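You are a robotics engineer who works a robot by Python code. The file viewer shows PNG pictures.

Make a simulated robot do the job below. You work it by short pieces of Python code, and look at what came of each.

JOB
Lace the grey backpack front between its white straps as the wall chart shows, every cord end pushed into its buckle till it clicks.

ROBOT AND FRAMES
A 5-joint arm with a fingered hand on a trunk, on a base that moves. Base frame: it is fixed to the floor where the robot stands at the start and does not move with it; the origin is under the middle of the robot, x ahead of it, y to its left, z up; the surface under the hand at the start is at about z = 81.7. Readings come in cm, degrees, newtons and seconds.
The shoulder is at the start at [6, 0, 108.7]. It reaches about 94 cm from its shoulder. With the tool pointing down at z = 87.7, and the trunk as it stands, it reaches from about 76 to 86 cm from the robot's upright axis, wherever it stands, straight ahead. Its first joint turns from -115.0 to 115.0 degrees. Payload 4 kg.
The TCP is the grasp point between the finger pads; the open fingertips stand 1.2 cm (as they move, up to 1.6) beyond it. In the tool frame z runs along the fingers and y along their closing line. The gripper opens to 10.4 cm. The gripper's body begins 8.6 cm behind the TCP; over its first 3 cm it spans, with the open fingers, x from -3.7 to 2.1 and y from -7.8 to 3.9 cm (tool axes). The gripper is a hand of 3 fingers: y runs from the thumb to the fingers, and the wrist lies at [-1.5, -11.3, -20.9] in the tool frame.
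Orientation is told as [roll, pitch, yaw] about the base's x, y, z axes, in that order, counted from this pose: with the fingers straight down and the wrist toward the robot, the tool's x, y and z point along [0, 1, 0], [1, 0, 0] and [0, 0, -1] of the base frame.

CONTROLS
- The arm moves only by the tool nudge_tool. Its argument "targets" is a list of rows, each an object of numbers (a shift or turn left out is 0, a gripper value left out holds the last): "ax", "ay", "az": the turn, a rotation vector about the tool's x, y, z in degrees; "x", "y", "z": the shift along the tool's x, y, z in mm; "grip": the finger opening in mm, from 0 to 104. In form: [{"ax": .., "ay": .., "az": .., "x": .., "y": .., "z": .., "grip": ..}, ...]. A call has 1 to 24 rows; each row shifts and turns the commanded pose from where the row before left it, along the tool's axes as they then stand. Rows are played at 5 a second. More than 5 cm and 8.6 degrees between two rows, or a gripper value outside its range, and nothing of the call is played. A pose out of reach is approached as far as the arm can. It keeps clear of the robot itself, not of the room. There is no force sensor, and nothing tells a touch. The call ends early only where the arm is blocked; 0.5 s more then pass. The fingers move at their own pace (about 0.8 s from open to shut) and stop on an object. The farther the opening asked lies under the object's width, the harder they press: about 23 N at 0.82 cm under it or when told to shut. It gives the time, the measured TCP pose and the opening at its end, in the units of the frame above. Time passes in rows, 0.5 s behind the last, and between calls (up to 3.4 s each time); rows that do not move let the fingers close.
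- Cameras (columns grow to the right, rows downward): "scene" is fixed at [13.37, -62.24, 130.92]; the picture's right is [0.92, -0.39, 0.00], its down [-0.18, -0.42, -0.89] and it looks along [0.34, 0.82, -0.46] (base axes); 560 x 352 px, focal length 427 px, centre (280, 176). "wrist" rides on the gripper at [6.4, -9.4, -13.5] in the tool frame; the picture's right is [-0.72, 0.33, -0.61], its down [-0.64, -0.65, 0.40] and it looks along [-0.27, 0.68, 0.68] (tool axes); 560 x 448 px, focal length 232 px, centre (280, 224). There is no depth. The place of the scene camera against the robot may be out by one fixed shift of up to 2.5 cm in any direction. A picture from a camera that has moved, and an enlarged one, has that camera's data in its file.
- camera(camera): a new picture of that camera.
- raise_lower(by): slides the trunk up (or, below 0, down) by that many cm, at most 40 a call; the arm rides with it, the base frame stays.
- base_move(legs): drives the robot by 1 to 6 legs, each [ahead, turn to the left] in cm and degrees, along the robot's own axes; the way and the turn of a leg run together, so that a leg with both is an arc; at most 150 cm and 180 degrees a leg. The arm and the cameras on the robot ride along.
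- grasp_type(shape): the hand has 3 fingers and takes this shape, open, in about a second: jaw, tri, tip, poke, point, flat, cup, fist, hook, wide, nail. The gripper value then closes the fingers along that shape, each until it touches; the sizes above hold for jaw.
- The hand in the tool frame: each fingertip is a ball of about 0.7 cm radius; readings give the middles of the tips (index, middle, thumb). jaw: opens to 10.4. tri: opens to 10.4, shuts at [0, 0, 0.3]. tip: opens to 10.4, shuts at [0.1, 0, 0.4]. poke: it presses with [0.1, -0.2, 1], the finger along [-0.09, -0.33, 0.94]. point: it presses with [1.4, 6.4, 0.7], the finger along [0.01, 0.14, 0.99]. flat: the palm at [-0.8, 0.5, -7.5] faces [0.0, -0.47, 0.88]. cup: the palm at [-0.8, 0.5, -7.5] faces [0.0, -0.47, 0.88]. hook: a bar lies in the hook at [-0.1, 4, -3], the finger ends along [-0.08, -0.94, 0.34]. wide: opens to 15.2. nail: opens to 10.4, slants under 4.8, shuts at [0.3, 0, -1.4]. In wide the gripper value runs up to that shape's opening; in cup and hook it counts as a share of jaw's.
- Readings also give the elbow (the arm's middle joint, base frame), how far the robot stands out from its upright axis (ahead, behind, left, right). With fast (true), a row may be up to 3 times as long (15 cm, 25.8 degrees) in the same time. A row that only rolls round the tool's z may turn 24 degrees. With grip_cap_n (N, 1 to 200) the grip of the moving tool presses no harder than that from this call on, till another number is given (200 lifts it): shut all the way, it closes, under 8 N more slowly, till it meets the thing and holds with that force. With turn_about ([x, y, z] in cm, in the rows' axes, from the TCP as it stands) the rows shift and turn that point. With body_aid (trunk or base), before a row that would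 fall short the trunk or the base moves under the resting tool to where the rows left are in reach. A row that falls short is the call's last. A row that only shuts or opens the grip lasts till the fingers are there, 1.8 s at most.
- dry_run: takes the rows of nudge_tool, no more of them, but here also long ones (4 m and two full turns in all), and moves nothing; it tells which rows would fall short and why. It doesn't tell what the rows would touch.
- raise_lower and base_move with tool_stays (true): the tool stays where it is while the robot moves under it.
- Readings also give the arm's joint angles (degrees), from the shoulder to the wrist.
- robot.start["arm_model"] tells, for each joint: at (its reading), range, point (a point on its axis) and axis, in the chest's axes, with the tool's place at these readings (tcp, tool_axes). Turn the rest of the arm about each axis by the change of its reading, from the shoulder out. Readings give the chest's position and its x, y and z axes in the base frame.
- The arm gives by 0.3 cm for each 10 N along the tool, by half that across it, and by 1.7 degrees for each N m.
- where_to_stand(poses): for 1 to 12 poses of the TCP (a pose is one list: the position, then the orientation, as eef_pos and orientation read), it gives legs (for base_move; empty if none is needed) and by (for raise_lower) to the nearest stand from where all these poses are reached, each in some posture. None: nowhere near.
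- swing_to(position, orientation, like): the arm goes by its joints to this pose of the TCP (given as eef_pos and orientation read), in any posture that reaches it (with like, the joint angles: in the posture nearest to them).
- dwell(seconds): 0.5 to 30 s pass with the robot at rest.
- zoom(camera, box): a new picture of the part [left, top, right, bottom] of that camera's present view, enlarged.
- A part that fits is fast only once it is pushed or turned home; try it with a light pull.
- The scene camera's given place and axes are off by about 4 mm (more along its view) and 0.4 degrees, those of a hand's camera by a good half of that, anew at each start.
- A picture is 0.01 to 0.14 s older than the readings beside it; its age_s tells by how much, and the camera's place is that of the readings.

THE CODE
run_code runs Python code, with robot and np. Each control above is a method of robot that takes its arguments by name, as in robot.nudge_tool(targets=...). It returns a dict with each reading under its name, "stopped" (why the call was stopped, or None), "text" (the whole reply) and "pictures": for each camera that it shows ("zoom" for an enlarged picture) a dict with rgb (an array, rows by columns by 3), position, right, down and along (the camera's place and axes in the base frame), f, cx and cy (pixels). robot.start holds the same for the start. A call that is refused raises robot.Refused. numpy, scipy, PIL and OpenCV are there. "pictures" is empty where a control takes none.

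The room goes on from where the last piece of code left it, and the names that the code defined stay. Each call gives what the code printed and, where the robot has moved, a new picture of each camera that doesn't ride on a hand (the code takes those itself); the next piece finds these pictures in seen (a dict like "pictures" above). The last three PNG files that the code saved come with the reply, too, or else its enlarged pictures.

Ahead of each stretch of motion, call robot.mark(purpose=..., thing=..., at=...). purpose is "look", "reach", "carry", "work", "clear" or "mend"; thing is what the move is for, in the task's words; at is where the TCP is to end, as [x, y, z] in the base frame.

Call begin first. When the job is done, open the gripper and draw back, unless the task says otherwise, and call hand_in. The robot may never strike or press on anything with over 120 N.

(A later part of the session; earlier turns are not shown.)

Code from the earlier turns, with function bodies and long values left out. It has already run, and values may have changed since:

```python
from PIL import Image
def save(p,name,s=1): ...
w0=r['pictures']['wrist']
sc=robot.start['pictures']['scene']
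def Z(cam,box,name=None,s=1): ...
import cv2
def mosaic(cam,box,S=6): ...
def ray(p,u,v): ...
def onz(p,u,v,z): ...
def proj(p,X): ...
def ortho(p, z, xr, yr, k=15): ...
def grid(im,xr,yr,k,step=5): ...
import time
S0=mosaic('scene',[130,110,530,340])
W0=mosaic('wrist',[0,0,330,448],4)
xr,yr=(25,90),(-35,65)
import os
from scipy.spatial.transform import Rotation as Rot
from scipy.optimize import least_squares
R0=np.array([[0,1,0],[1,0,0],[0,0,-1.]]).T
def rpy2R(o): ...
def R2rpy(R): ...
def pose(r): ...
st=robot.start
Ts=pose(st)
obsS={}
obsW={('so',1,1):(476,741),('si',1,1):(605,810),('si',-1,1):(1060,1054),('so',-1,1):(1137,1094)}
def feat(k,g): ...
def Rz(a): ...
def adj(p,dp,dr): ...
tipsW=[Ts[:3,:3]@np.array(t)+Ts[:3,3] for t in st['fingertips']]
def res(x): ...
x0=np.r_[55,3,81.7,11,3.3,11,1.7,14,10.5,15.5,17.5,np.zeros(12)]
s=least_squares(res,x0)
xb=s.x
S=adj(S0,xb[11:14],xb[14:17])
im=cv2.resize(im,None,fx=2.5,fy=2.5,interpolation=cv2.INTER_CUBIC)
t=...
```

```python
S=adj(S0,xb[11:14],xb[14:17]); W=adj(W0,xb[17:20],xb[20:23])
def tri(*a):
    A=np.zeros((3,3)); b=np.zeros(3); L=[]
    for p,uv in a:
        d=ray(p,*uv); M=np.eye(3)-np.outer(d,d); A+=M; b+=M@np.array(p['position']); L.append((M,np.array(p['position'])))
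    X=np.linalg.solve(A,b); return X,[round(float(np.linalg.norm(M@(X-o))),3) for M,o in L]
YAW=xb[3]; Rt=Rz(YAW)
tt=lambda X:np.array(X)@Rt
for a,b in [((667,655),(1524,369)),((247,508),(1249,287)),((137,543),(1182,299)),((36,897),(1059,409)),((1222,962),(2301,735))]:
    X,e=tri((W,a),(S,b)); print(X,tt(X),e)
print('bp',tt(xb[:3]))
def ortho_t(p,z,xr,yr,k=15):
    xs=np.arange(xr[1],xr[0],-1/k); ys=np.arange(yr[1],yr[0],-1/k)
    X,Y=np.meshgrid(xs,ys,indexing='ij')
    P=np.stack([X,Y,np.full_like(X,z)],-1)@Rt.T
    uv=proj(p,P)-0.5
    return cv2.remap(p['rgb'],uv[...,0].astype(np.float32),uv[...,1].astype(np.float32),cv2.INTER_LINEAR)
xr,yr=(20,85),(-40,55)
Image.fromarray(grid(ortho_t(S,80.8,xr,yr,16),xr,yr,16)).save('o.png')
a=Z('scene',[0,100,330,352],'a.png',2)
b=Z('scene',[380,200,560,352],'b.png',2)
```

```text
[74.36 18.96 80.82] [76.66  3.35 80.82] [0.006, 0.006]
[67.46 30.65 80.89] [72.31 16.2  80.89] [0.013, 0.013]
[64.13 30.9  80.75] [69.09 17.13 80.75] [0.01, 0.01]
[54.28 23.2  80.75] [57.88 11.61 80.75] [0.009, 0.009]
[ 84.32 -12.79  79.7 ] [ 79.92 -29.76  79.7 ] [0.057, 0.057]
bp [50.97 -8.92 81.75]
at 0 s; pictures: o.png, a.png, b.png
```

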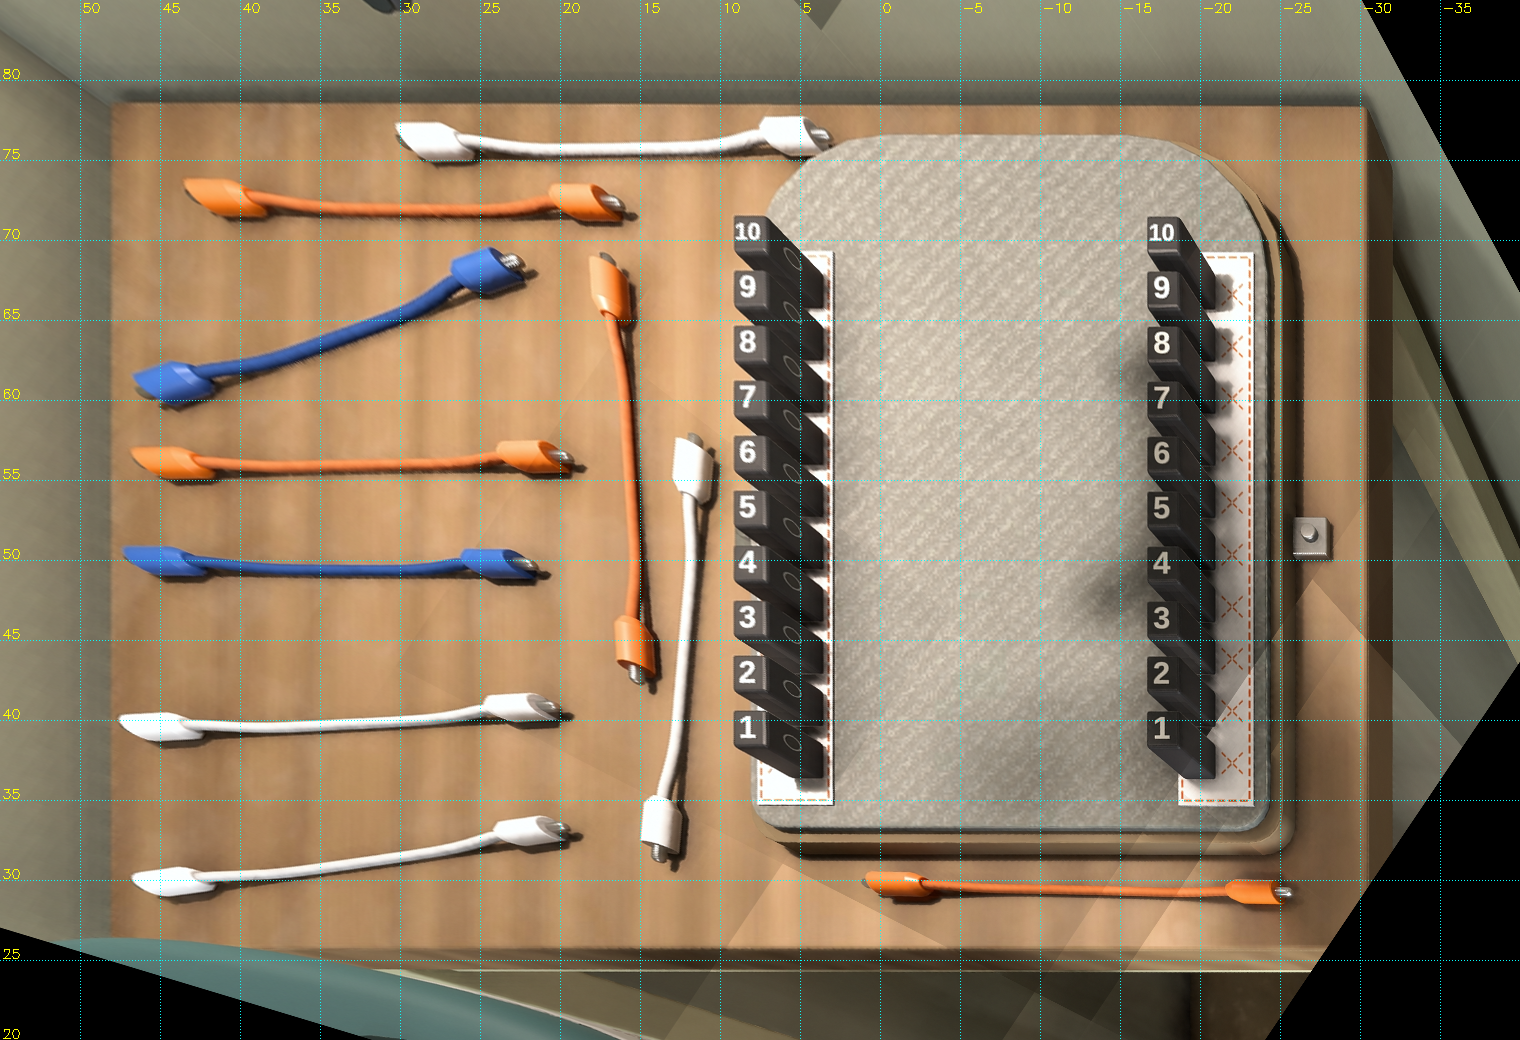

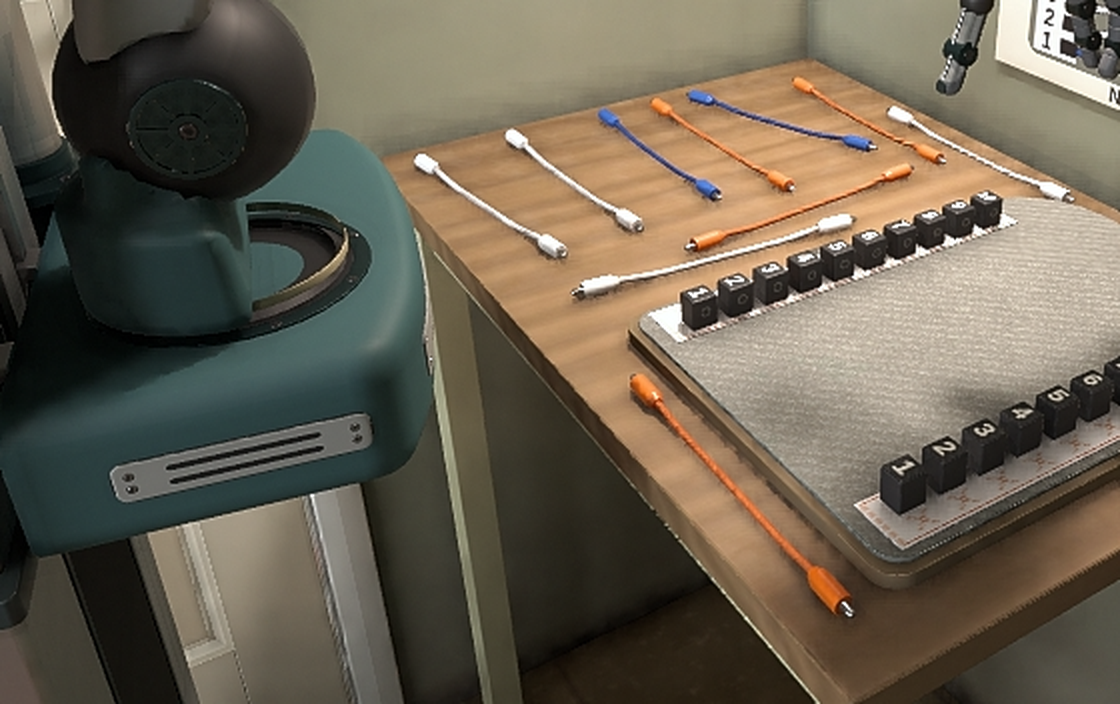

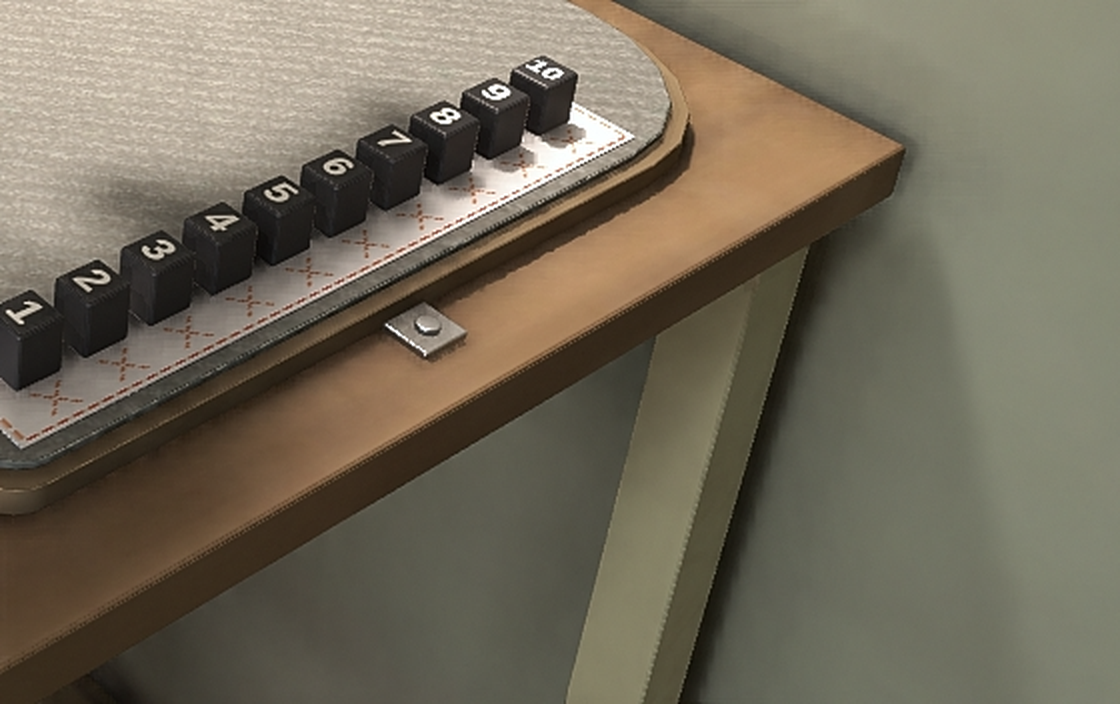

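```python
am=st['arm_model']; J=[0,1,3,5,6]
q0=np.array(am['at'])[J]
# clean model at zero yaw
def rotT(ax,pt,deg):
    T=np.eye(4); R=Rot.from_rotvec(np.array(ax)/np.linalg.norm(ax)*np.radians(deg)).as_matrix(); T[:3,:3]=R; T[:3,3]=np.array(pt)-R@np.array(pt); return T
AX=[np.array(am['axis'][j]) for j in J]; PT=[np.array(am['point'][j]) for j in J]
T0=np.eye(4); T0[:3,:3]=Rot.from_matrix(np.array(am['tool_axes']).T).as_matrix(); T0[:3,3]=am['tcp']
def fkc(q):
    T=np.eye(4)
    for a,p,d in zip(AX,PT,np.array(q)-q0): T=T@rotT(a,p,d)
    return T@T0
def chest(r):
    T=np.eye(4); T[:3,:3]=Rot.from_matrix(np.array(r['chest axes']).T).as_matrix(); T[:3,3]=r['chest position']; return T
def qof(r): return np.array(r['joint angles'])[J]
C=chest(st); T=C@fkc(qof(st)); print(T, R2rpy(T[:3,:3])); print(Ts)
print('axis in tool',T0[:3,:3].T@AX[4], 'wrist in tool',T0[:3,:3].T@(PT[3]-T0[:3,3]))
def row(Ta,Tb,grip=None):
    D=np.linalg.inv(Ta)@Tb; rv=np.degrees(Rot.from_matrix(D[:3,:3]).as_rotvec())
    d=dict(x=D[0,3]*10,y=D[1,3]*10,z=D[2,3]*10,ax=rv[0],ay=rv[1],az=rv[2]); d={k:round(float(v),3) for k,v in d.items()}
    if grip is not None: d['grip']=round(float(grip),2)
    return d
for rows in [[dict(x=-10)]*8,[dict(az=1)]*8,[dict(ay=1)]*8]:
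    print(robot.dry_run(targets=rows)); print()
qa=qof(st)
Tl=[C@fkc(qa+np.array([-4,1,-2,1,3])*i) for i in range(8)]
print(robot.dry_run(targets=[row(a,b) for a,b in zip(Tl,Tl[1:])]))
```

```text
[[ -0.01   1.    -0.    56.32]
 [  1.     0.01   0.01   2.49]
 [  0.01  -0.    -1.   101.99]
 [  0.     0.     0.     1.  ]] [0.54 0.01 0.39]
[[ -0.01   1.    -0.    56.49]
 [  1.     0.01   0.01   2.4 ]
 [  0.01   0.    -1.   101.93]
 [  0.     0.     0.     1.  ]]
axis in tool [-0.   0.6  0.8] wrist in tool [ -1.5  -11.34 -20.92]
{'stopped': None, 'text': "would fall short: row 3, 6 (row 3: the arm can't take that pose from this posture; short by 1.3 cm and 1.0 degrees; no clear posture reaches the last pose from here; with body_aid the robot looks for a place from which the rows are in reach)\nfingertips at the last pose, as now bent (base frame): [[62.2, -4.9, 101.6], [62.3, -6.6, 101.5], [50.5, -5.5, 101.7]]", 'would fall short': "row 3, 6 (row 3: the arm can't take that pose from this posture; short by 1.3 cm and 1.0 degrees; no clear posture reaches the last pose from here; with body_aid the robot looks for a place from which the rows are in reach)", 'fingertips at the last pose, as now bent (base frame)': [[62.2, -4.9, 101.6], [62.3, -6.6, 101.5], [50.5, -5.5, 101.7]], 'pictures': {}}

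{'stopped': None, 'text': 'every row is in reach\nfingertips at the last pose, as now bent (base frame): [[62.2, 2.3, 101.6], [62.1, 0.6, 101.5], [50.5, 3.3, 101.8]]', 'every row is in reach': '', 'fingertips at the last pose, as now bent (base frame)': [[62.2, 2.3, 101.6], [62.1, 0.6, 101.5], [50.5, 3.3, 101.8]], 'pictures': {}}

{'stopped': None, 'text': 'every row is in reach\nfingertips at the last pose, as now bent (base frame): [[62.2, 3.2, 101.7], [62.3, 1.5, 101.4], [50.5, 2.5, 101.7]]', 'every row is in reach': '', 'fingertips at the last pose, as now bent (base frame)': [[62.2, 3.2, 101.7], [62.3, 1.5, 101.4], [50.5, 2.5, 101.7]], 'pictures': {}}

{'stopped': None, 'text': 'every row is in reach\nfingertips at the last pose, as now bent (base frame): [[60.1, 31.9, 104.6], [60.5, 30.3, 104.1], [48.7, 28.9, 104.9]]', 'every row is in reach': '', 'fingertips at the last pose, as now bent (base frame)': [[60.1, 31.9, 104.6], [60.5, 30.3, 104.1], [48.7, 28.9, 104.9]], 'pictures': {}}
at 0 s; pictures: scene
```

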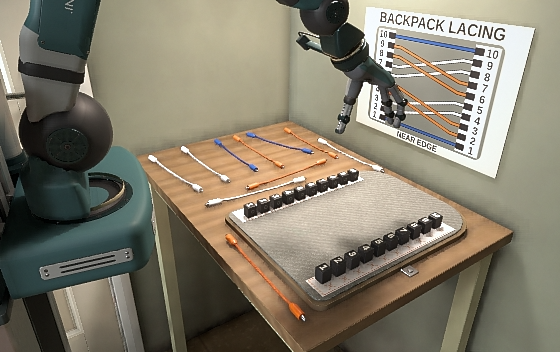

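```python
X,e=tri((W,(333,155)),(S,(1357,69))); print('chart corner',tt(X),e)
Wf=adj(w0,xb[17:20],xb[20:23])
for uv in [(707,733),(707,896),(587,680),(700,728),(960,735)]:
    print(uv,tt(onz(Wf,uv[0]/2,uv[1]/2,0)))
def ZS(X,half=5,s=1,cam='scene',ref=None):
    # zoom around a world point (6x)
    base=ref or SCN
    uv=proj(base,X); W_,H_=(560,352) if cam=='scene' else (560,448)
    w,h=(93,58) if cam=='scene' else (93,74)
    l=int(np.clip(uv[0]-w/2,0,W_-w)); t=int(np.clip(uv[1]-h/2,0,H_-h))
    return Z(cam,[l,t,l+w,t+h])
SCN=adj(sc,xb[11:14],xb[14:17])
pa=Z('wrist',[0,90,93,164]); save(pa,'a.png',2)
pb=Z('wrist',[110,120,203,194]); save(pb,'b.png',2)
pc=Z('wrist',[280,250,560,448]); save(pc,'c.png',2)
print(pa['f'],pa['cx'],pa['cy'],pa['rgb'].shape)
```

```text
chart corner [80.67 18.99 88.88] [0.008, 0.008]
(707, 733) [  78.84 -148.86   -0.  ]
(707, 896) [  38.4  -147.64    0.  ]
(587, 680) [ 80.52 -94.62   0.  ]
(700, 728) [  79.52 -145.26    0.  ]
(960, 735) [ 130.32 -388.58   -0.  ]
1393.8 1686.0 808.1 (448, 560, 3)
at 0 s; pictures: a.png, b.png, c.png
```

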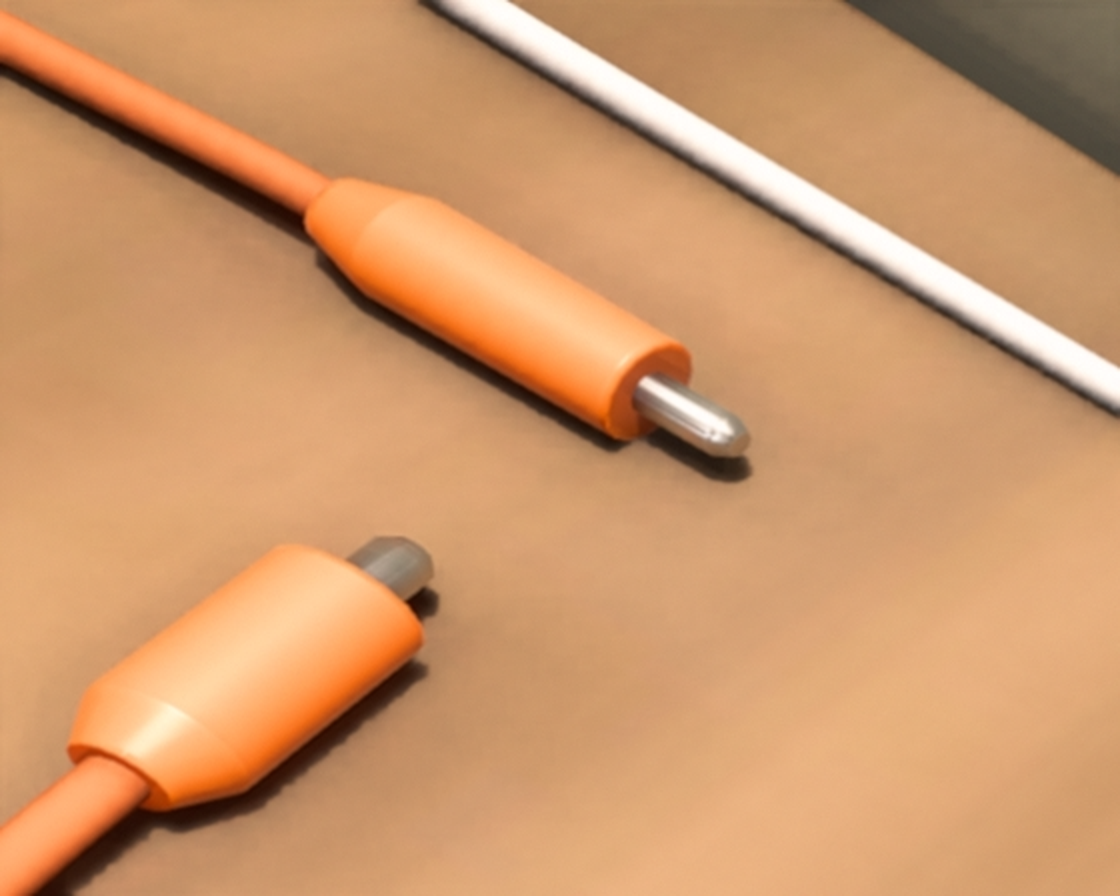

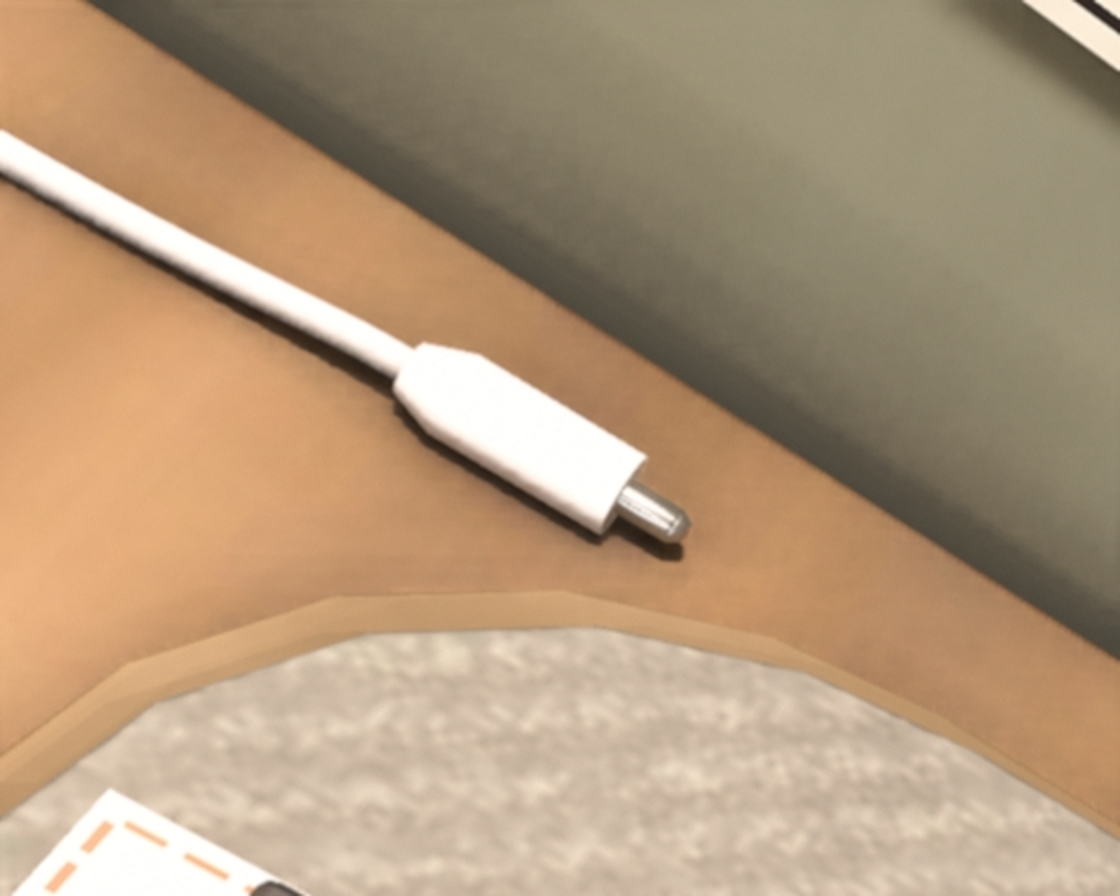

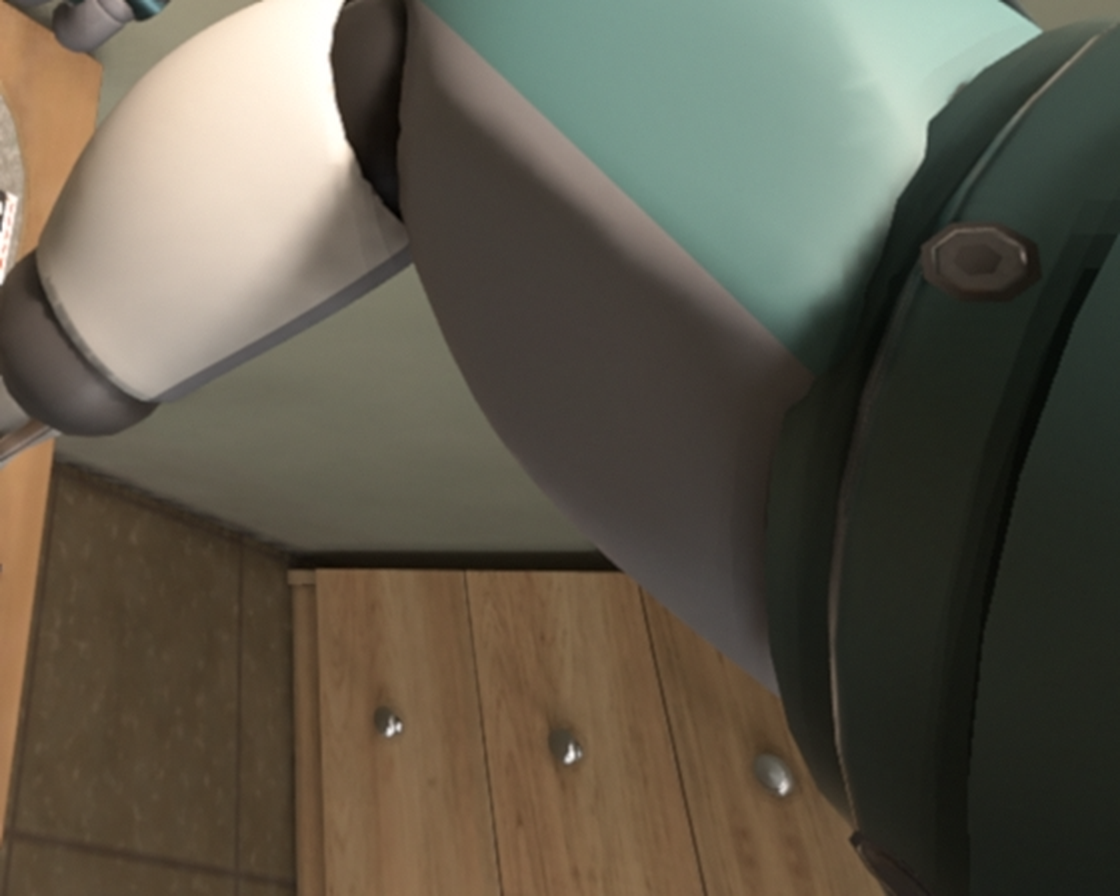

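```python
from scipy.spatial import ConvexHull
from scipy.ndimage import map_coordinates, gaussian_filter
DIM=dict(R=0.75,Lc=2.7,Lk=0.8,rk=0.42,rp=0.3,Lp=1.1)
def frame(d):
    d=d/np.linalg.norm(d); a=np.cross(d,[0.013,0.021,1.]); a/=np.linalg.norm(a); return d,a,np.cross(d,a)
TH=np.linspace(0,2*np.pi,48,endpoint=False)
def rings(F,d,prof):
    d,a,b=frame(np.array(d,float))
    return np.concatenate([F+d*s+r*(np.outer(np.cos(TH),a)+np.outer(np.sin(TH),b)) for s,r in prof])
def profs(D):
    return [[(0,D['R']-0.04),(-0.04,D['R']),(-D['Lc'],D['R']),(-D['Lc']-D['Lk'],D['rk'])],[(0,D['rp']),(D['Lp']-0.17,D['rp']),(D['Lp'],D['rp']*0.55)]]
def hull(p,F,d,prof):
    uv=proj(p,rings(F,d,prof)); return uv[ConvexHull(uv).vertices]
def sdist(H,P):
    A=H; B=np.roll(H,-1,0); E=B-A; n=np.stack([E[:,1],-E[:,0]],1); n/=np.linalg.norm(n,axis=1)[:,None]+1e-12
    return ((P[:,None,:]-A[None])*n[None]).sum(-1).max(1)
def samples(H,step=3):
    P=[];N=[]; B=np.roll(H,-1,0); L=np.linalg.norm(B-H,axis=1); cum=np.r_[0,np.cumsum(L)]
    for s in np.arange(0,cum[-1],step):
        i=np.searchsorted(cum,s,'right')-1; e=(B[i]-H[i])/L[i]; P.append(H[i]+e*(s-cum[i])); N.append([e[1],-e[0]])
    return np.array(P),np.array(N)
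def lab(p):
    if '_lab' not in p:
        L=cv2.cvtColor(p['rgb'].astype(np.float32)/255,cv2.COLOR_RGB2Lab); p['_lab']=np.stack([gaussian_filter(L[...,i],0.7) for i in range(3)],-1)
    return p['_lab']
def edges(p,F,d,D,rng,col,minG=1.5):
    L=lab(p); Hs=[hull(p,F,d,pr) for pr in profs(D)]; out=[]
    for k,H in enumerate(Hs):
        P,N=samples(H)
        keep=sdist(Hs[1-k],P)>2
        if k==0:
            Hc=hull(p,F,d,[(-D['Lc']-D['Lk'],0.33),(-D['Lc']-D['Lk']-1.2,0.45)]); keep&=sdist(Hc,P)>1
        h,w=L.shape[:2]; keep&=(P[:,0]>rng+2)&(P[:,0]<w-rng-2)&(P[:,1]>rng+2)&(P[:,1]<h-rng-2)
        for poly in p.get('mask',[]):
            keep&=np.array([cv2.pointPolygonTest(np.array(poly,np.float32),(float(a),float(b)),False)<0 for a,b in P])
        P,N=P[keep],N[keep]
        if len(P)==0: out.append(np.zeros((0,2))); continue
        ts=np.arange(-rng-3,rng+3.01,0.5); Q=P[:,None]+ts[None,:,None]*N[:,None]-0.5
        V=np.stack([map_coordinates(L[...,i],[Q[...,1],Q[...,0]],order=1,mode='nearest') for i in range(3)],-1)
        dV=np.gradient(V,axis=1)*2
        if k==0 and col=='o': G=-(dV[...,1]*0.8+dV[...,2]*0.6)
        elif k==0 and col=='b': G=dV[...,2]
        elif k==0 and col=='w': G=-dV[...,0]*0.7+np.abs(dV[...,2])*0.7
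        else: G=np.linalg.norm(dV*[0.5,1,1],axis=-1)
        Gw=G*np.exp(-0.5*(ts/(rng*0.9))**2); Gw[:,:6]=-1; Gw[:,-6:]=-1
        j=Gw.argmax(1); i=np.arange(len(P)); g0,g1,g2=G[i,j-1],G[i,j],G[i,j+1]
        off=np.clip(0.5*(g0-g2)/(g0-2*g1+g2-1e-9),-1,1)*0.5
        ok=(g1>minG)&(g1>=g0-0.05)&(g1>=g2-0.05)
        if k==0:
            ins=V[i,j-6]
            if col=='o': ok&=ins[:,1]>18
            if col=='b': ok&=ins[:,2]<-12
            if col=='w': ok&=(ins[:,0]>45)&(np.hypot(ins[:,1],ins[:,2])<18)
        out.append((P+N*(ts[j]+off)[:,None])[ok])
    return out
def dirv(az,el): az,el=np.radians([az,el]); return np.array([np.cos(az)*np.cos(el),np.sin(az)*np.cos(el),np.sin(el)])
def azel(d): return np.degrees(np.arctan2(d[1],d[0])),np.degrees(np.arcsin(d[2]/np.linalg.norm(d)))
def draw(p,F,d,D=None,E=None,s=2,crop=None,img=None):
    D=D or DIM
    im=cv2.resize(p['rgb'],None,fx=s,fy=s,interpolation=cv2.INTER_CUBIC) if img is None else img
    for pr in profs(D): cv2.polylines(im,[np.round((hull(p,F,d,pr)*s-0.5)*8).astype(np.int32)],True,(0,255,0),1,cv2.LINE_AA,3)
    if E is not None:
        for e in E:
            for u in e: cv2.circle(im,(int(u[0]*s),int(u[1]*s)),1,(255,0,255),-1)
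    return im
def A(p):
    return adj(p,xb[11:14],xb[14:17]) if p['position'][1]<-60 and p['position'][2]>128 else adj(p,xb[17:20],xb[20:23])
PA=A(pa)
ps1=A(ZS(Rt@[70.5,17.5,80.8])); ps2=A(ZS(Rt@[29.5,-23,80.8]))
init=[(Rt@[72.33,17.3,80.8],YAW-92),(Rt@[68,17.05,80.8],YAW+5),(Rt@[29.3,-24.7,80.8],YAW-90)]
views=[[PA,ps1],[PA,ps1],[ps2]]
keys=list(DIM)
x=np.r_[[DIM[k] for k in keys],np.concatenate([np.r_[F,a,0] for F,a in init])]
for rng in (10,6,4,3,3):
    D=dict(zip(keys,x[:6]))
    EE=[[edges(p,x[6+5*i:9+5*i],dirv(*x[9+5*i:11+5*i]),D,rng,'o') for p in v] for i,v in enumerate(views)]
    def f(x):
        D=dict(zip(keys,x[:6])); o=[]
        for i,v in enumerate(views):
            F=x[6+5*i:9+5*i]; d=dirv(*x[9+5*i:11+5*i])
            for p,E in zip(v,EE[i]):
                for pr,e in zip(profs(D),E):
                    if len(e): o+=list(sdist(hull(p,F,d,pr),e))
        o+=[(x[18]-x[8])*30,x[20]]
        return np.array(o)
    s=least_squares(f,x,loss='cauchy',f_scale=rng/5); x=s.x
print(dict(zip(keys,x[:6].round(3)))); print(x[6:].reshape(-1,5))
D=dict(zip(keys,x[:6]))
for nm,p,ii in (('a.png',PA,[(0,0),(1,0)]),('b.png',ps1,[(0,1),(1,1)]),('c.png',ps2,[(2,0)])):
    im=None
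    for i,j in ii: im=draw(p,x[6+5*i:9+5*i],dirv(*x[9+5*i:11+5*i]),D,EE[i][j],img=im)
    Image.fromarray(im).save(nm)
```

```text
{'R': np.float64(0.646), 'Lc': np.float64(2.414), 'Lk': np.float64(1.392), 'rk': np.float64(-0.049), 'rp': np.float64(0.271), 'Lp': np.float64(0.869)}
[[ 67.4   31.64  80.73 -78.37  -0.83]
 [ 63.33  30.72  80.72  15.6    0.45]
 [ 33.76 -18.31  80.73 -79.07  -0.17]]
at 0 s; pictures: a.png, b.png, c.png
```

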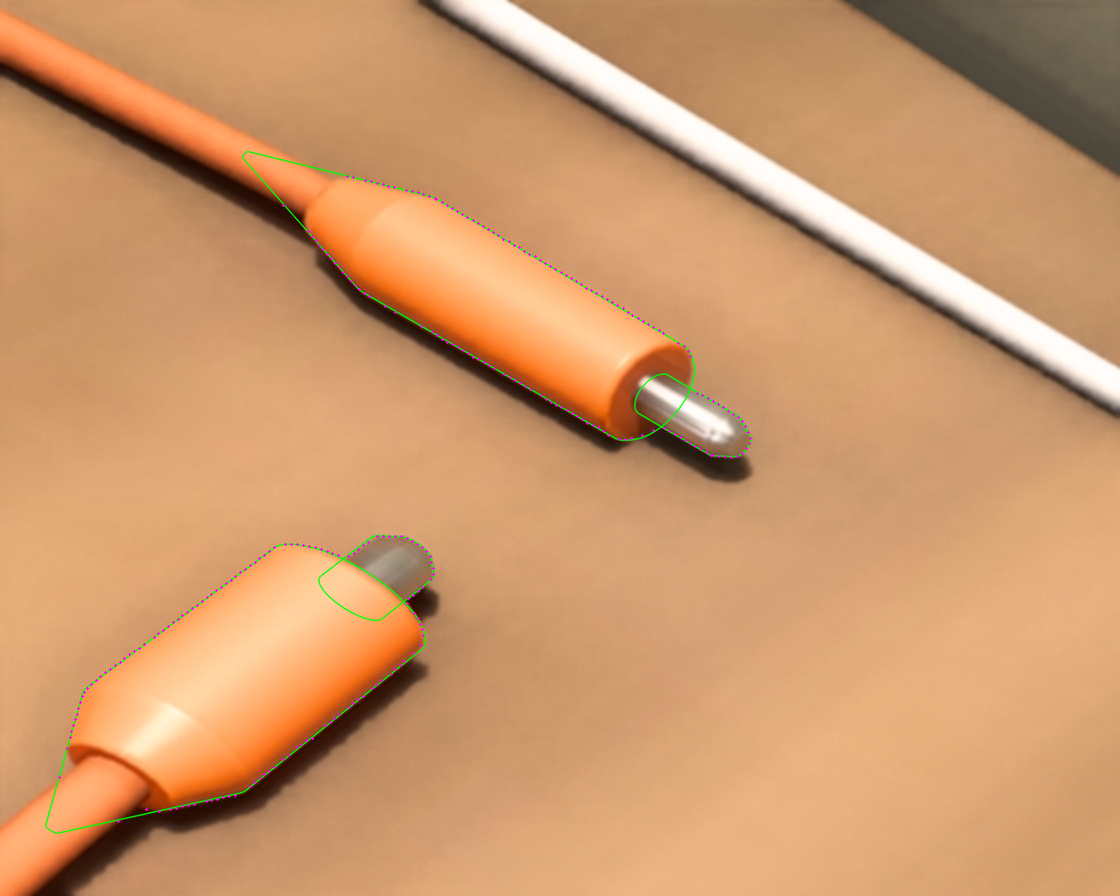

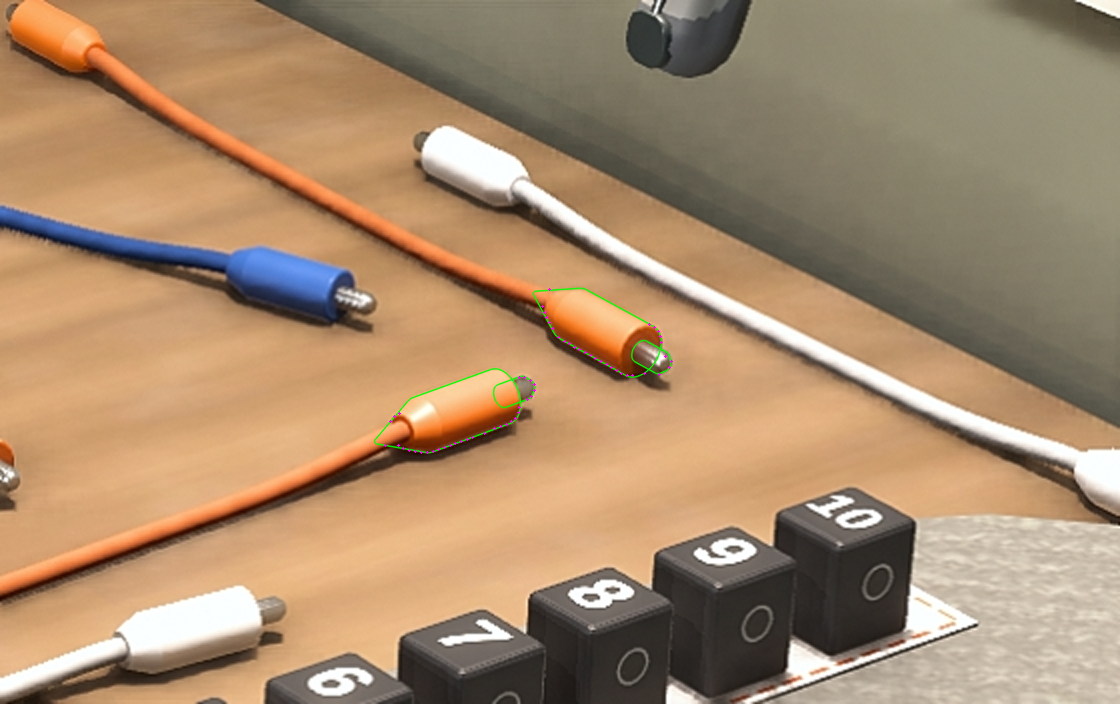

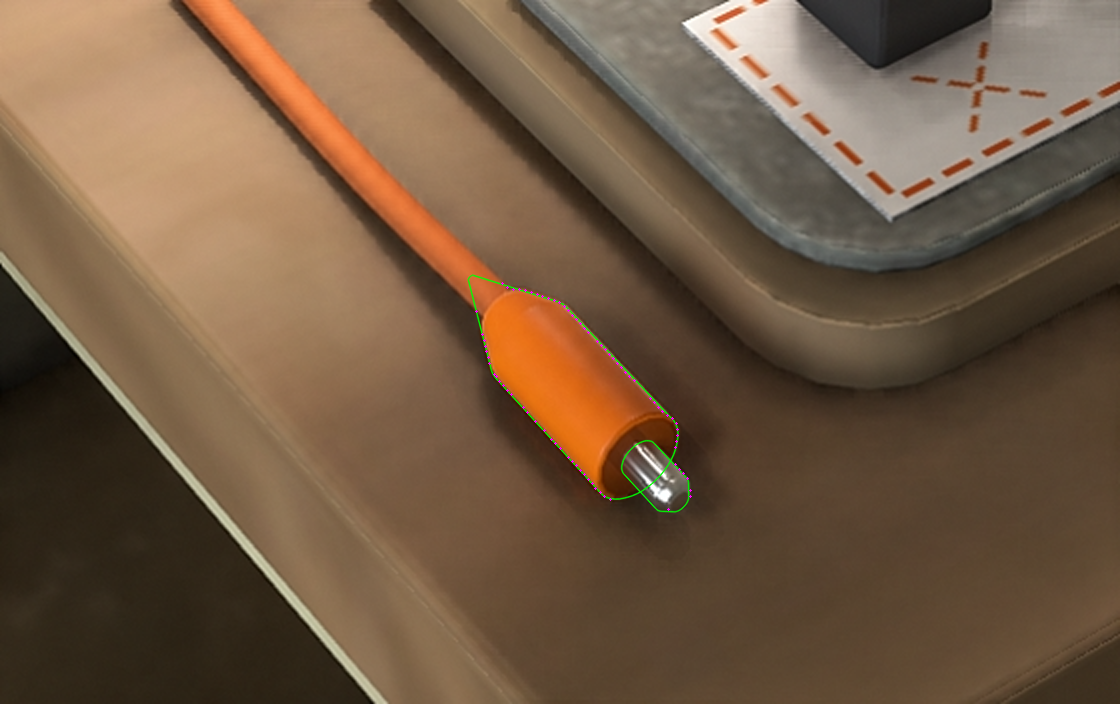

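```python
DIM=dict(R=0.648,Lc=2.41,Lk=0.6,rk=0.38,rp=0.272,Lp=0.88)
def fitplug(views,F,d,col,zfix=None,rngs=(10,6,4,3,3),prior=None,minG=0.8,verbose=True):
    x=np.r_[F,azel(d)]; x0=x.copy()
    for rng in rngs:
        EE=[edges(p,x[:3],dirv(*x[3:]),DIM,rng*p.get('k',1),col,minG) for p in views]
        def f(x):
            o=[]; d=dirv(*x[3:])
            for p,E in zip(views,EE):
                for pr,e in zip(profs(DIM),E):
                    if len(e): o+=list(sdist(hull(p,x[:3],d,pr),e)/p.get('k',1))
            o=np.array(o); c=rng/5; o=np.sign(o)*c*np.sqrt(np.log1p((o/c)**2))
            ex=list((x-x0)*[1,1,1,.05,.05])
            if zfix is not None: ex+=[(x[2]-zfix)*100,x[4]*2]
            if prior is not None: ex+=list(prior(x[:3],d))
            return np.r_[o,ex]
        s=least_squares(f,x,x_scale=[.1,.1,.1,2,2]); x=s.x
    if verbose: print('n',[[len(e) for e in E] for E in EE],'rms %.2f'%np.sqrt(np.mean(s.fun**2)))
    return x[:3],dirv(*x[3:]),EE
def tile(ims,ncol):
    h=max(i.shape[0] for i in ims); w=max(i.shape[1] for i in ims); n=-(-len(ims)//ncol)
    o=np.zeros((h*n,w*ncol,3),np.uint8)
    for k,i in enumerate(ims): o[k//ncol*h:k//ncol*h+i.shape[0],k%ncol*w:k%ncol*w+i.shape[1]]=i
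    return o
def cropat(im,uv,w,h):
    l=int(np.clip(uv[0]-w/2,0,im.shape[1]-w)); t=int(np.clip(uv[1]-h/2,0,im.shape[0]-h)); return im[t:t+h,l:l+w]
def sub(p,X,w=300,h=240):
    uv=proj(p,X); l=int(np.clip(uv[0]-w/2,0,p['rgb'].shape[1]-w)); t=int(np.clip(uv[1]-h/2,0,p['rgb'].shape[0]-h))
    q={k:v for k,v in p.items() if k!='_lab'}; q['rgb']=p['rgb'][t:t+h,l:l+w].copy(); q['cx']=p['cx']-l; q['cy']=p['cy']-t; return q
ZP=80.73
# name: pin tip px, cord-junction px in the scene mosaic
PX={'wfarR':((1522,368),(1460,340)),'wfarL':((1128,177),(1176,199)),'ofarR':((1247,286),(1194,260)),'b2R':((1101,257),(1035,239)),'omidR':((922,344),(873,315)),
'b1R':((763,363),(720,333)),'w2R':((596,430),(548,397)),'w1R':((432,487),(380,452)),'wlenN':((450,569),(547,543)),'wlenF':((1057,409),(981,430)),'olenN':((693,471),(773,446)),'olenF':((1181,299),(1120,319)),'onearR':((1050,1256),(965,1167)),'onearL':((578,749),(633,803)),
'w1L':((116,276),(156,303)),'w2L':((311,224),(347,250)),'b1L':((509,178),(543,203)),'omidL':((620,157),(660,181)),'b2L':((695,142),(750,158)),'ofarL':((924,112),(964,133))}
PL={}; ims=[]
for k,(a,b) in PX.items():
    Pa,Pb=onz(S,*a,ZP),onz(S,*b,ZP); d=(Pa-Pb)/np.linalg.norm(Pa-Pb); F=(Pa+Pb)/2+d*1.06
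    v=[sub(S,F-d,160,120)]
    if k=='wfarR': v.append(A(pb))
    F,d,EE=fitplug(v,F,d,k[0],zfix=ZP,rngs=(5,3,3,2),verbose=False); PL[k]=(F,d)
    print(k,tt(F),'az %.1f'%(azel(tt(d))[0]))
    ims.append(draw(v[0],F,d,E=EE[0],s=2))
Image.fromarray(tile(ims,5)).save('a.png')
for a,b in [('wfarR','wfarL'),('w1R','w1L'),('w2R','w2L'),('wlenN','wlenF'),('ofarR','ofarL'),('omidR','omidL'),('olenN','olenF'),('onearR','onearL'),('b1R','b1L'),('b2R','b2L')]: print(a,np.linalg.norm(PL[a][0]-PL[b][0]).round(2))
```

```text
wfarR [76.69  4.2  80.73] az -89.0
wfarL [76.23 29.2  80.73] az 91.3
ofarR [72.47 17.21 80.73] az -90.8
b2R [68.66 23.47 80.73] az -70.2
omidR [56.57 20.4  80.73] az -89.4
b1R [49.85 22.66 80.73] az -90.4
w2R [40.94 21.2  80.73] az -86.5
w1R [33.32 20.64 80.73] az -81.6
wlenN [32.09 13.9  80.73] az 175.3
wlenF [57.02 11.71 80.73] az -5.3
olenN [43.27 15.37 80.73] az -176.1
olenF [68.24 17.1  80.73] az 4.4
onearR [ 29.3  -24.82  80.73] az -90.8
onearL [29.85  0.21 80.73] az 88.9
w1L [29.79 45.54 80.73] az 98.1
w2L [39.59 46.32 80.73] az 93.1
b1L [50.06 46.11 80.73] az 89.2
omidL [56.17 45.58 80.73] az 90.7
b2L [60.76 45.52 80.73] az 108.9
ofarL [72.81 42.33 80.73] az 89.2
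wfarR 25.0
w1R 25.15
w2R 25.15
wlenN 25.02
ofarR 25.12
omidR 25.18
olenN 25.03
onearR 25.03
b1R 23.46
b2R 23.42
at 0 s; pictures: a.png
```

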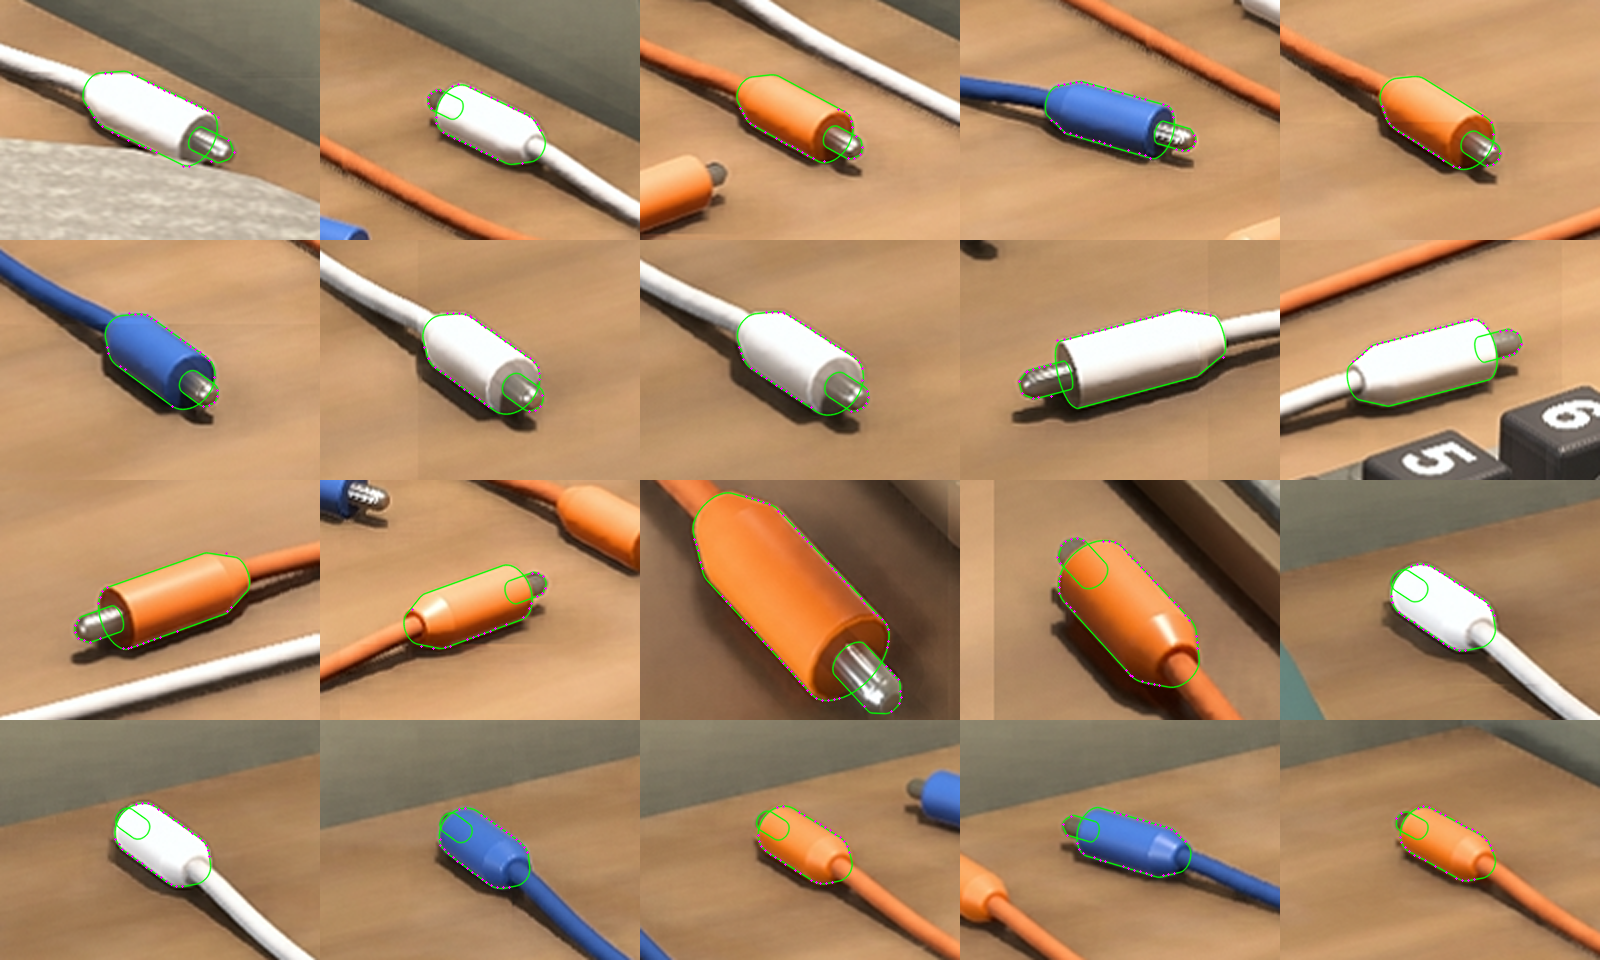

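```python
LO=np.array([-112,-18,2,-115,-172.]); HI=np.array([112,155,147,115,172.])
def mkq(v,P,roll): return np.array([v[0],v[1],v[2],P-v[1]-v[2],roll])
def ik3(C,pos,P,roll,seed,pt=(0,0,0)):
    pt=np.array(pt,float)
    def f(v):
        T=C@fkc(mkq(v,P,roll)); return T[:3,3]+T[:3,:3]@pt-pos
    s=least_squares(f,np.clip(seed[:3],LO[:3]+.1,HI[:3]-.1),bounds=(LO[:3],HI[:3]),xtol=1e-10,ftol=1e-10)
    return mkq(s.x,P,roll),np.linalg.norm(s.fun)
def seedq(C,pos):
    l=np.linalg.inv(C)@np.r_[pos,1]; return np.array([-np.degrees(np.arctan2(l[1],l[0]-6)),40,90,13,0.])
def qfit(C,T,seed):
    def f(q):
        Tq=C@fkc(q); return np.r_[(Tq[:3,3]-T[:3,3])/0.07,np.degrees(Rot.from_matrix(Tq[:3,:3].T@T[:3,:3]).as_rotvec())/0.12]
    s=least_squares(f,seed); return s.x,s.fun
def tau(T): return np.degrees(np.arcsin(-T[2,1]))
def ikgrasp(C,pos,d,t=0,pt=(0,0,0),gam=0):
    pt=np.array(pt,float)
    def f(q):
        T=C@fkc(q); return np.r_[T[:3,3]+T[:3,:3]@pt-pos,np.degrees(np.arcsin(T[:3,1]@d))-gam,tau(T)-t]
    s=least_squares(f,seedq(C,pos),bounds=(LO,HI)); return s.x,np.linalg.norm(s.fun)
LOG=[]
def upd(r):
    global cur,Cc,qc,Tc
    cur=r; Cc=chest(r); Tc=pose(r); qc,e=qfit(Cc,Tc,qof(r)); LOG.append({k:v for k,v in r.items() if k not in('pictures','text')})
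    return r
def show(r=None):
    r=r or cur
    print('t',r['time_s'],'tcp(t)',tt(r['eef_pos']),'rpy',r['orientation'],'gap',r['finger_gap'],'q',qof(r),'stop',r['stopped'])
def cfg(q,C=None):
    T=(Cc if C is None else C)@fkc(q); return np.r_[T[:3,3],q[1]+q[2]+q[3],q[4]]
from scipy.interpolate import PchipInterpolator
def plan(wps,step=3.5,astep=6.5,ease=True,nmin=1,endstep=None,C=None,q=None):
    # wps: list of (x,y,z,P,roll) in base frame; smooth path through them
    C=Cc if C is None else C; q=qc if q is None else q
    Wp=np.array([cfg(q,C)]+[np.array(w,float) for w in wps])
    seg=np.maximum(np.linalg.norm(np.diff(Wp[:,:3],axis=0),axis=1),np.abs(np.diff(Wp[:,3:],axis=0)).max(1)*0.3)+1e-6
    s=np.r_[0,np.cumsum(seg)]; sp=PchipInterpolator(s,Wp)
    ss=np.linspace(0,s[-1],60); qs=[]; qq=q
    for w in sp(ss):
        qq,e=ik3(C,w[:3],w[3],w[4],qq); qs.append(qq)
        if e>0.02: raise Exception('out of reach %s %.2f'%(w,e))
    Tl=[C@fkc(a) for a in qs]
    cost=[max(np.linalg.norm(a[:3,3]-b[:3,3])/step,np.degrees(Rot.from_matrix(a[:3,:3].T@b[:3,:3]).magnitude())/astep) for a,b in zip(Tl,Tl[1:])]
    cum=np.r_[0,np.cumsum(cost)]+np.arange(60)*1e-9
    n=max(nmin,int(np.ceil(cum[-1]+(1.2 if ease and cum[-1]>1 else 0))))
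    w=np.ones(n)
    if ease and n>=3: w[0]=0.55; w[-1]=0.35; w[-2]=0.8 if n>3 else 1
    fr=np.cumsum(w)/w.sum()
    out=[q]; qq=q
    for w_ in sp(np.interp(fr*cum[-1],cum,ss)):
        qq,e=ik3(C,w_[:3],w_[3],w_[4],qq); out.append(qq)
    return [C@fkc(a) for a in out]
def go(wps,grip=None,gat=0,cap=None,dry=False,tail=(),**kw):
    Tl=plan(wps,**kw); rows=[row(a,b) for a,b in zip(Tl,Tl[1:])]
    if grip is not None: rows[min(gat,len(rows)-1)]['grip']=grip
    rows+=list(tail)
    if dry: print(len(rows),robot.dry_run(targets=rows)['text']); return Tl
    k={} if cap is None else dict(grip_cap_n=cap)
    r=upd(robot.nudge_tool(targets=rows,**k)); show()
    print('  rows',len(rows),'err(t)',tt(Tc[:3,3]-Tl[-1][:3,3]),'rot',np.degrees(Rot.from_matrix(Tl[-1][:3,:3].T@Tc[:3,:3]).as_rotvec()))
    return r
def mark(p,thing,at): robot.mark(purpose=p,thing=thing,at=[round(float(a),1) for a in at[:3]])
upd(st)
F,d=PL['wfarR']; G=F-1.5*d
q,e=ikgrasp(Cc,G+[0,0,0.3],d,t=-12,pt=(0.1,0,0.4)); print(q,e,cfg(q))
hov=cfg(q); hov[:3]+=Rt@[-2.0,0,5.0]
mark('reach','white cord (far), right end',cfg(q))
r=upd(robot.grasp_type(shape='tip')); print(r['fingertips'],r['finger_gap'],r['time_s'])
go([hov],grip=24,dry=True)
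```

```text
[-15.92  56.11  84.74  -9.93   3.81] 2.3045414867356294e-14 [ 73.83  21.13  81.41 130.92   3.81]
[[0.12, 5.84, 0.31], [-0.95, -0.27, -4.2], [0.0, -5.94, 0.21]] 9.83 0.9
10 every row is in reach
fingertips at the last pose, as now bent (base frame): [[77.3, 22.2, 87.3], [70.9, 19.5, 90.4], [66.1, 19.6, 85.0]]
at 1 s; pictures: scene
```

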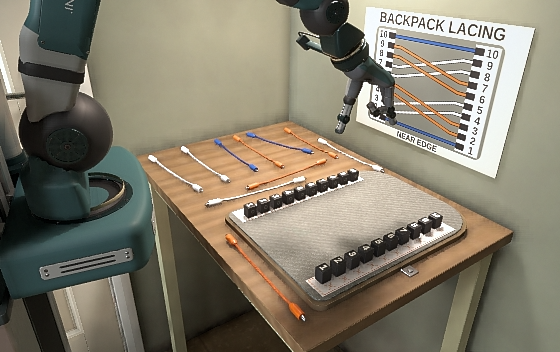

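```python
r=go([hov],grip=24)
print(r['fingertips'])
def cams(X,name='a.png',wr=True):
    ps=A(ZS(X)); out=[ps]
    if wr:
        pw=robot.camera(camera='wrist')['pictures']['wrist']; wf=A(pw)
        pz=A(ZS(X,cam='wrist',ref=wf)); out+=[pz,wf]
    return out
ps,pz,wf=cams(G+[0,0,2])
ps2=Z('scene',[320,90,440,190]); 
save(ps2,'a.png',2); save(wf,'b.png',2)
Image.fromarray(draw(pz,F,d)).save('c.png')
```

```text
t 3.4 tcp(t) [74.59  5.83 86.5 ] rpy [3.1, -12.0, 12.9] gap 2.23 q [-16.1  47.2  92.1  -8.3   4. ] stop None
  rows 10 err(t) [0.01 0.26 0.09] rot [-0.    0.15  0.04]
[[0.01, 1.99, 0.36], [-0.96, -0.37, -4.67], [-0.04, -2.01, 0.3]]
at 3 s; pictures: scene, a.png, b.png, c.png
```

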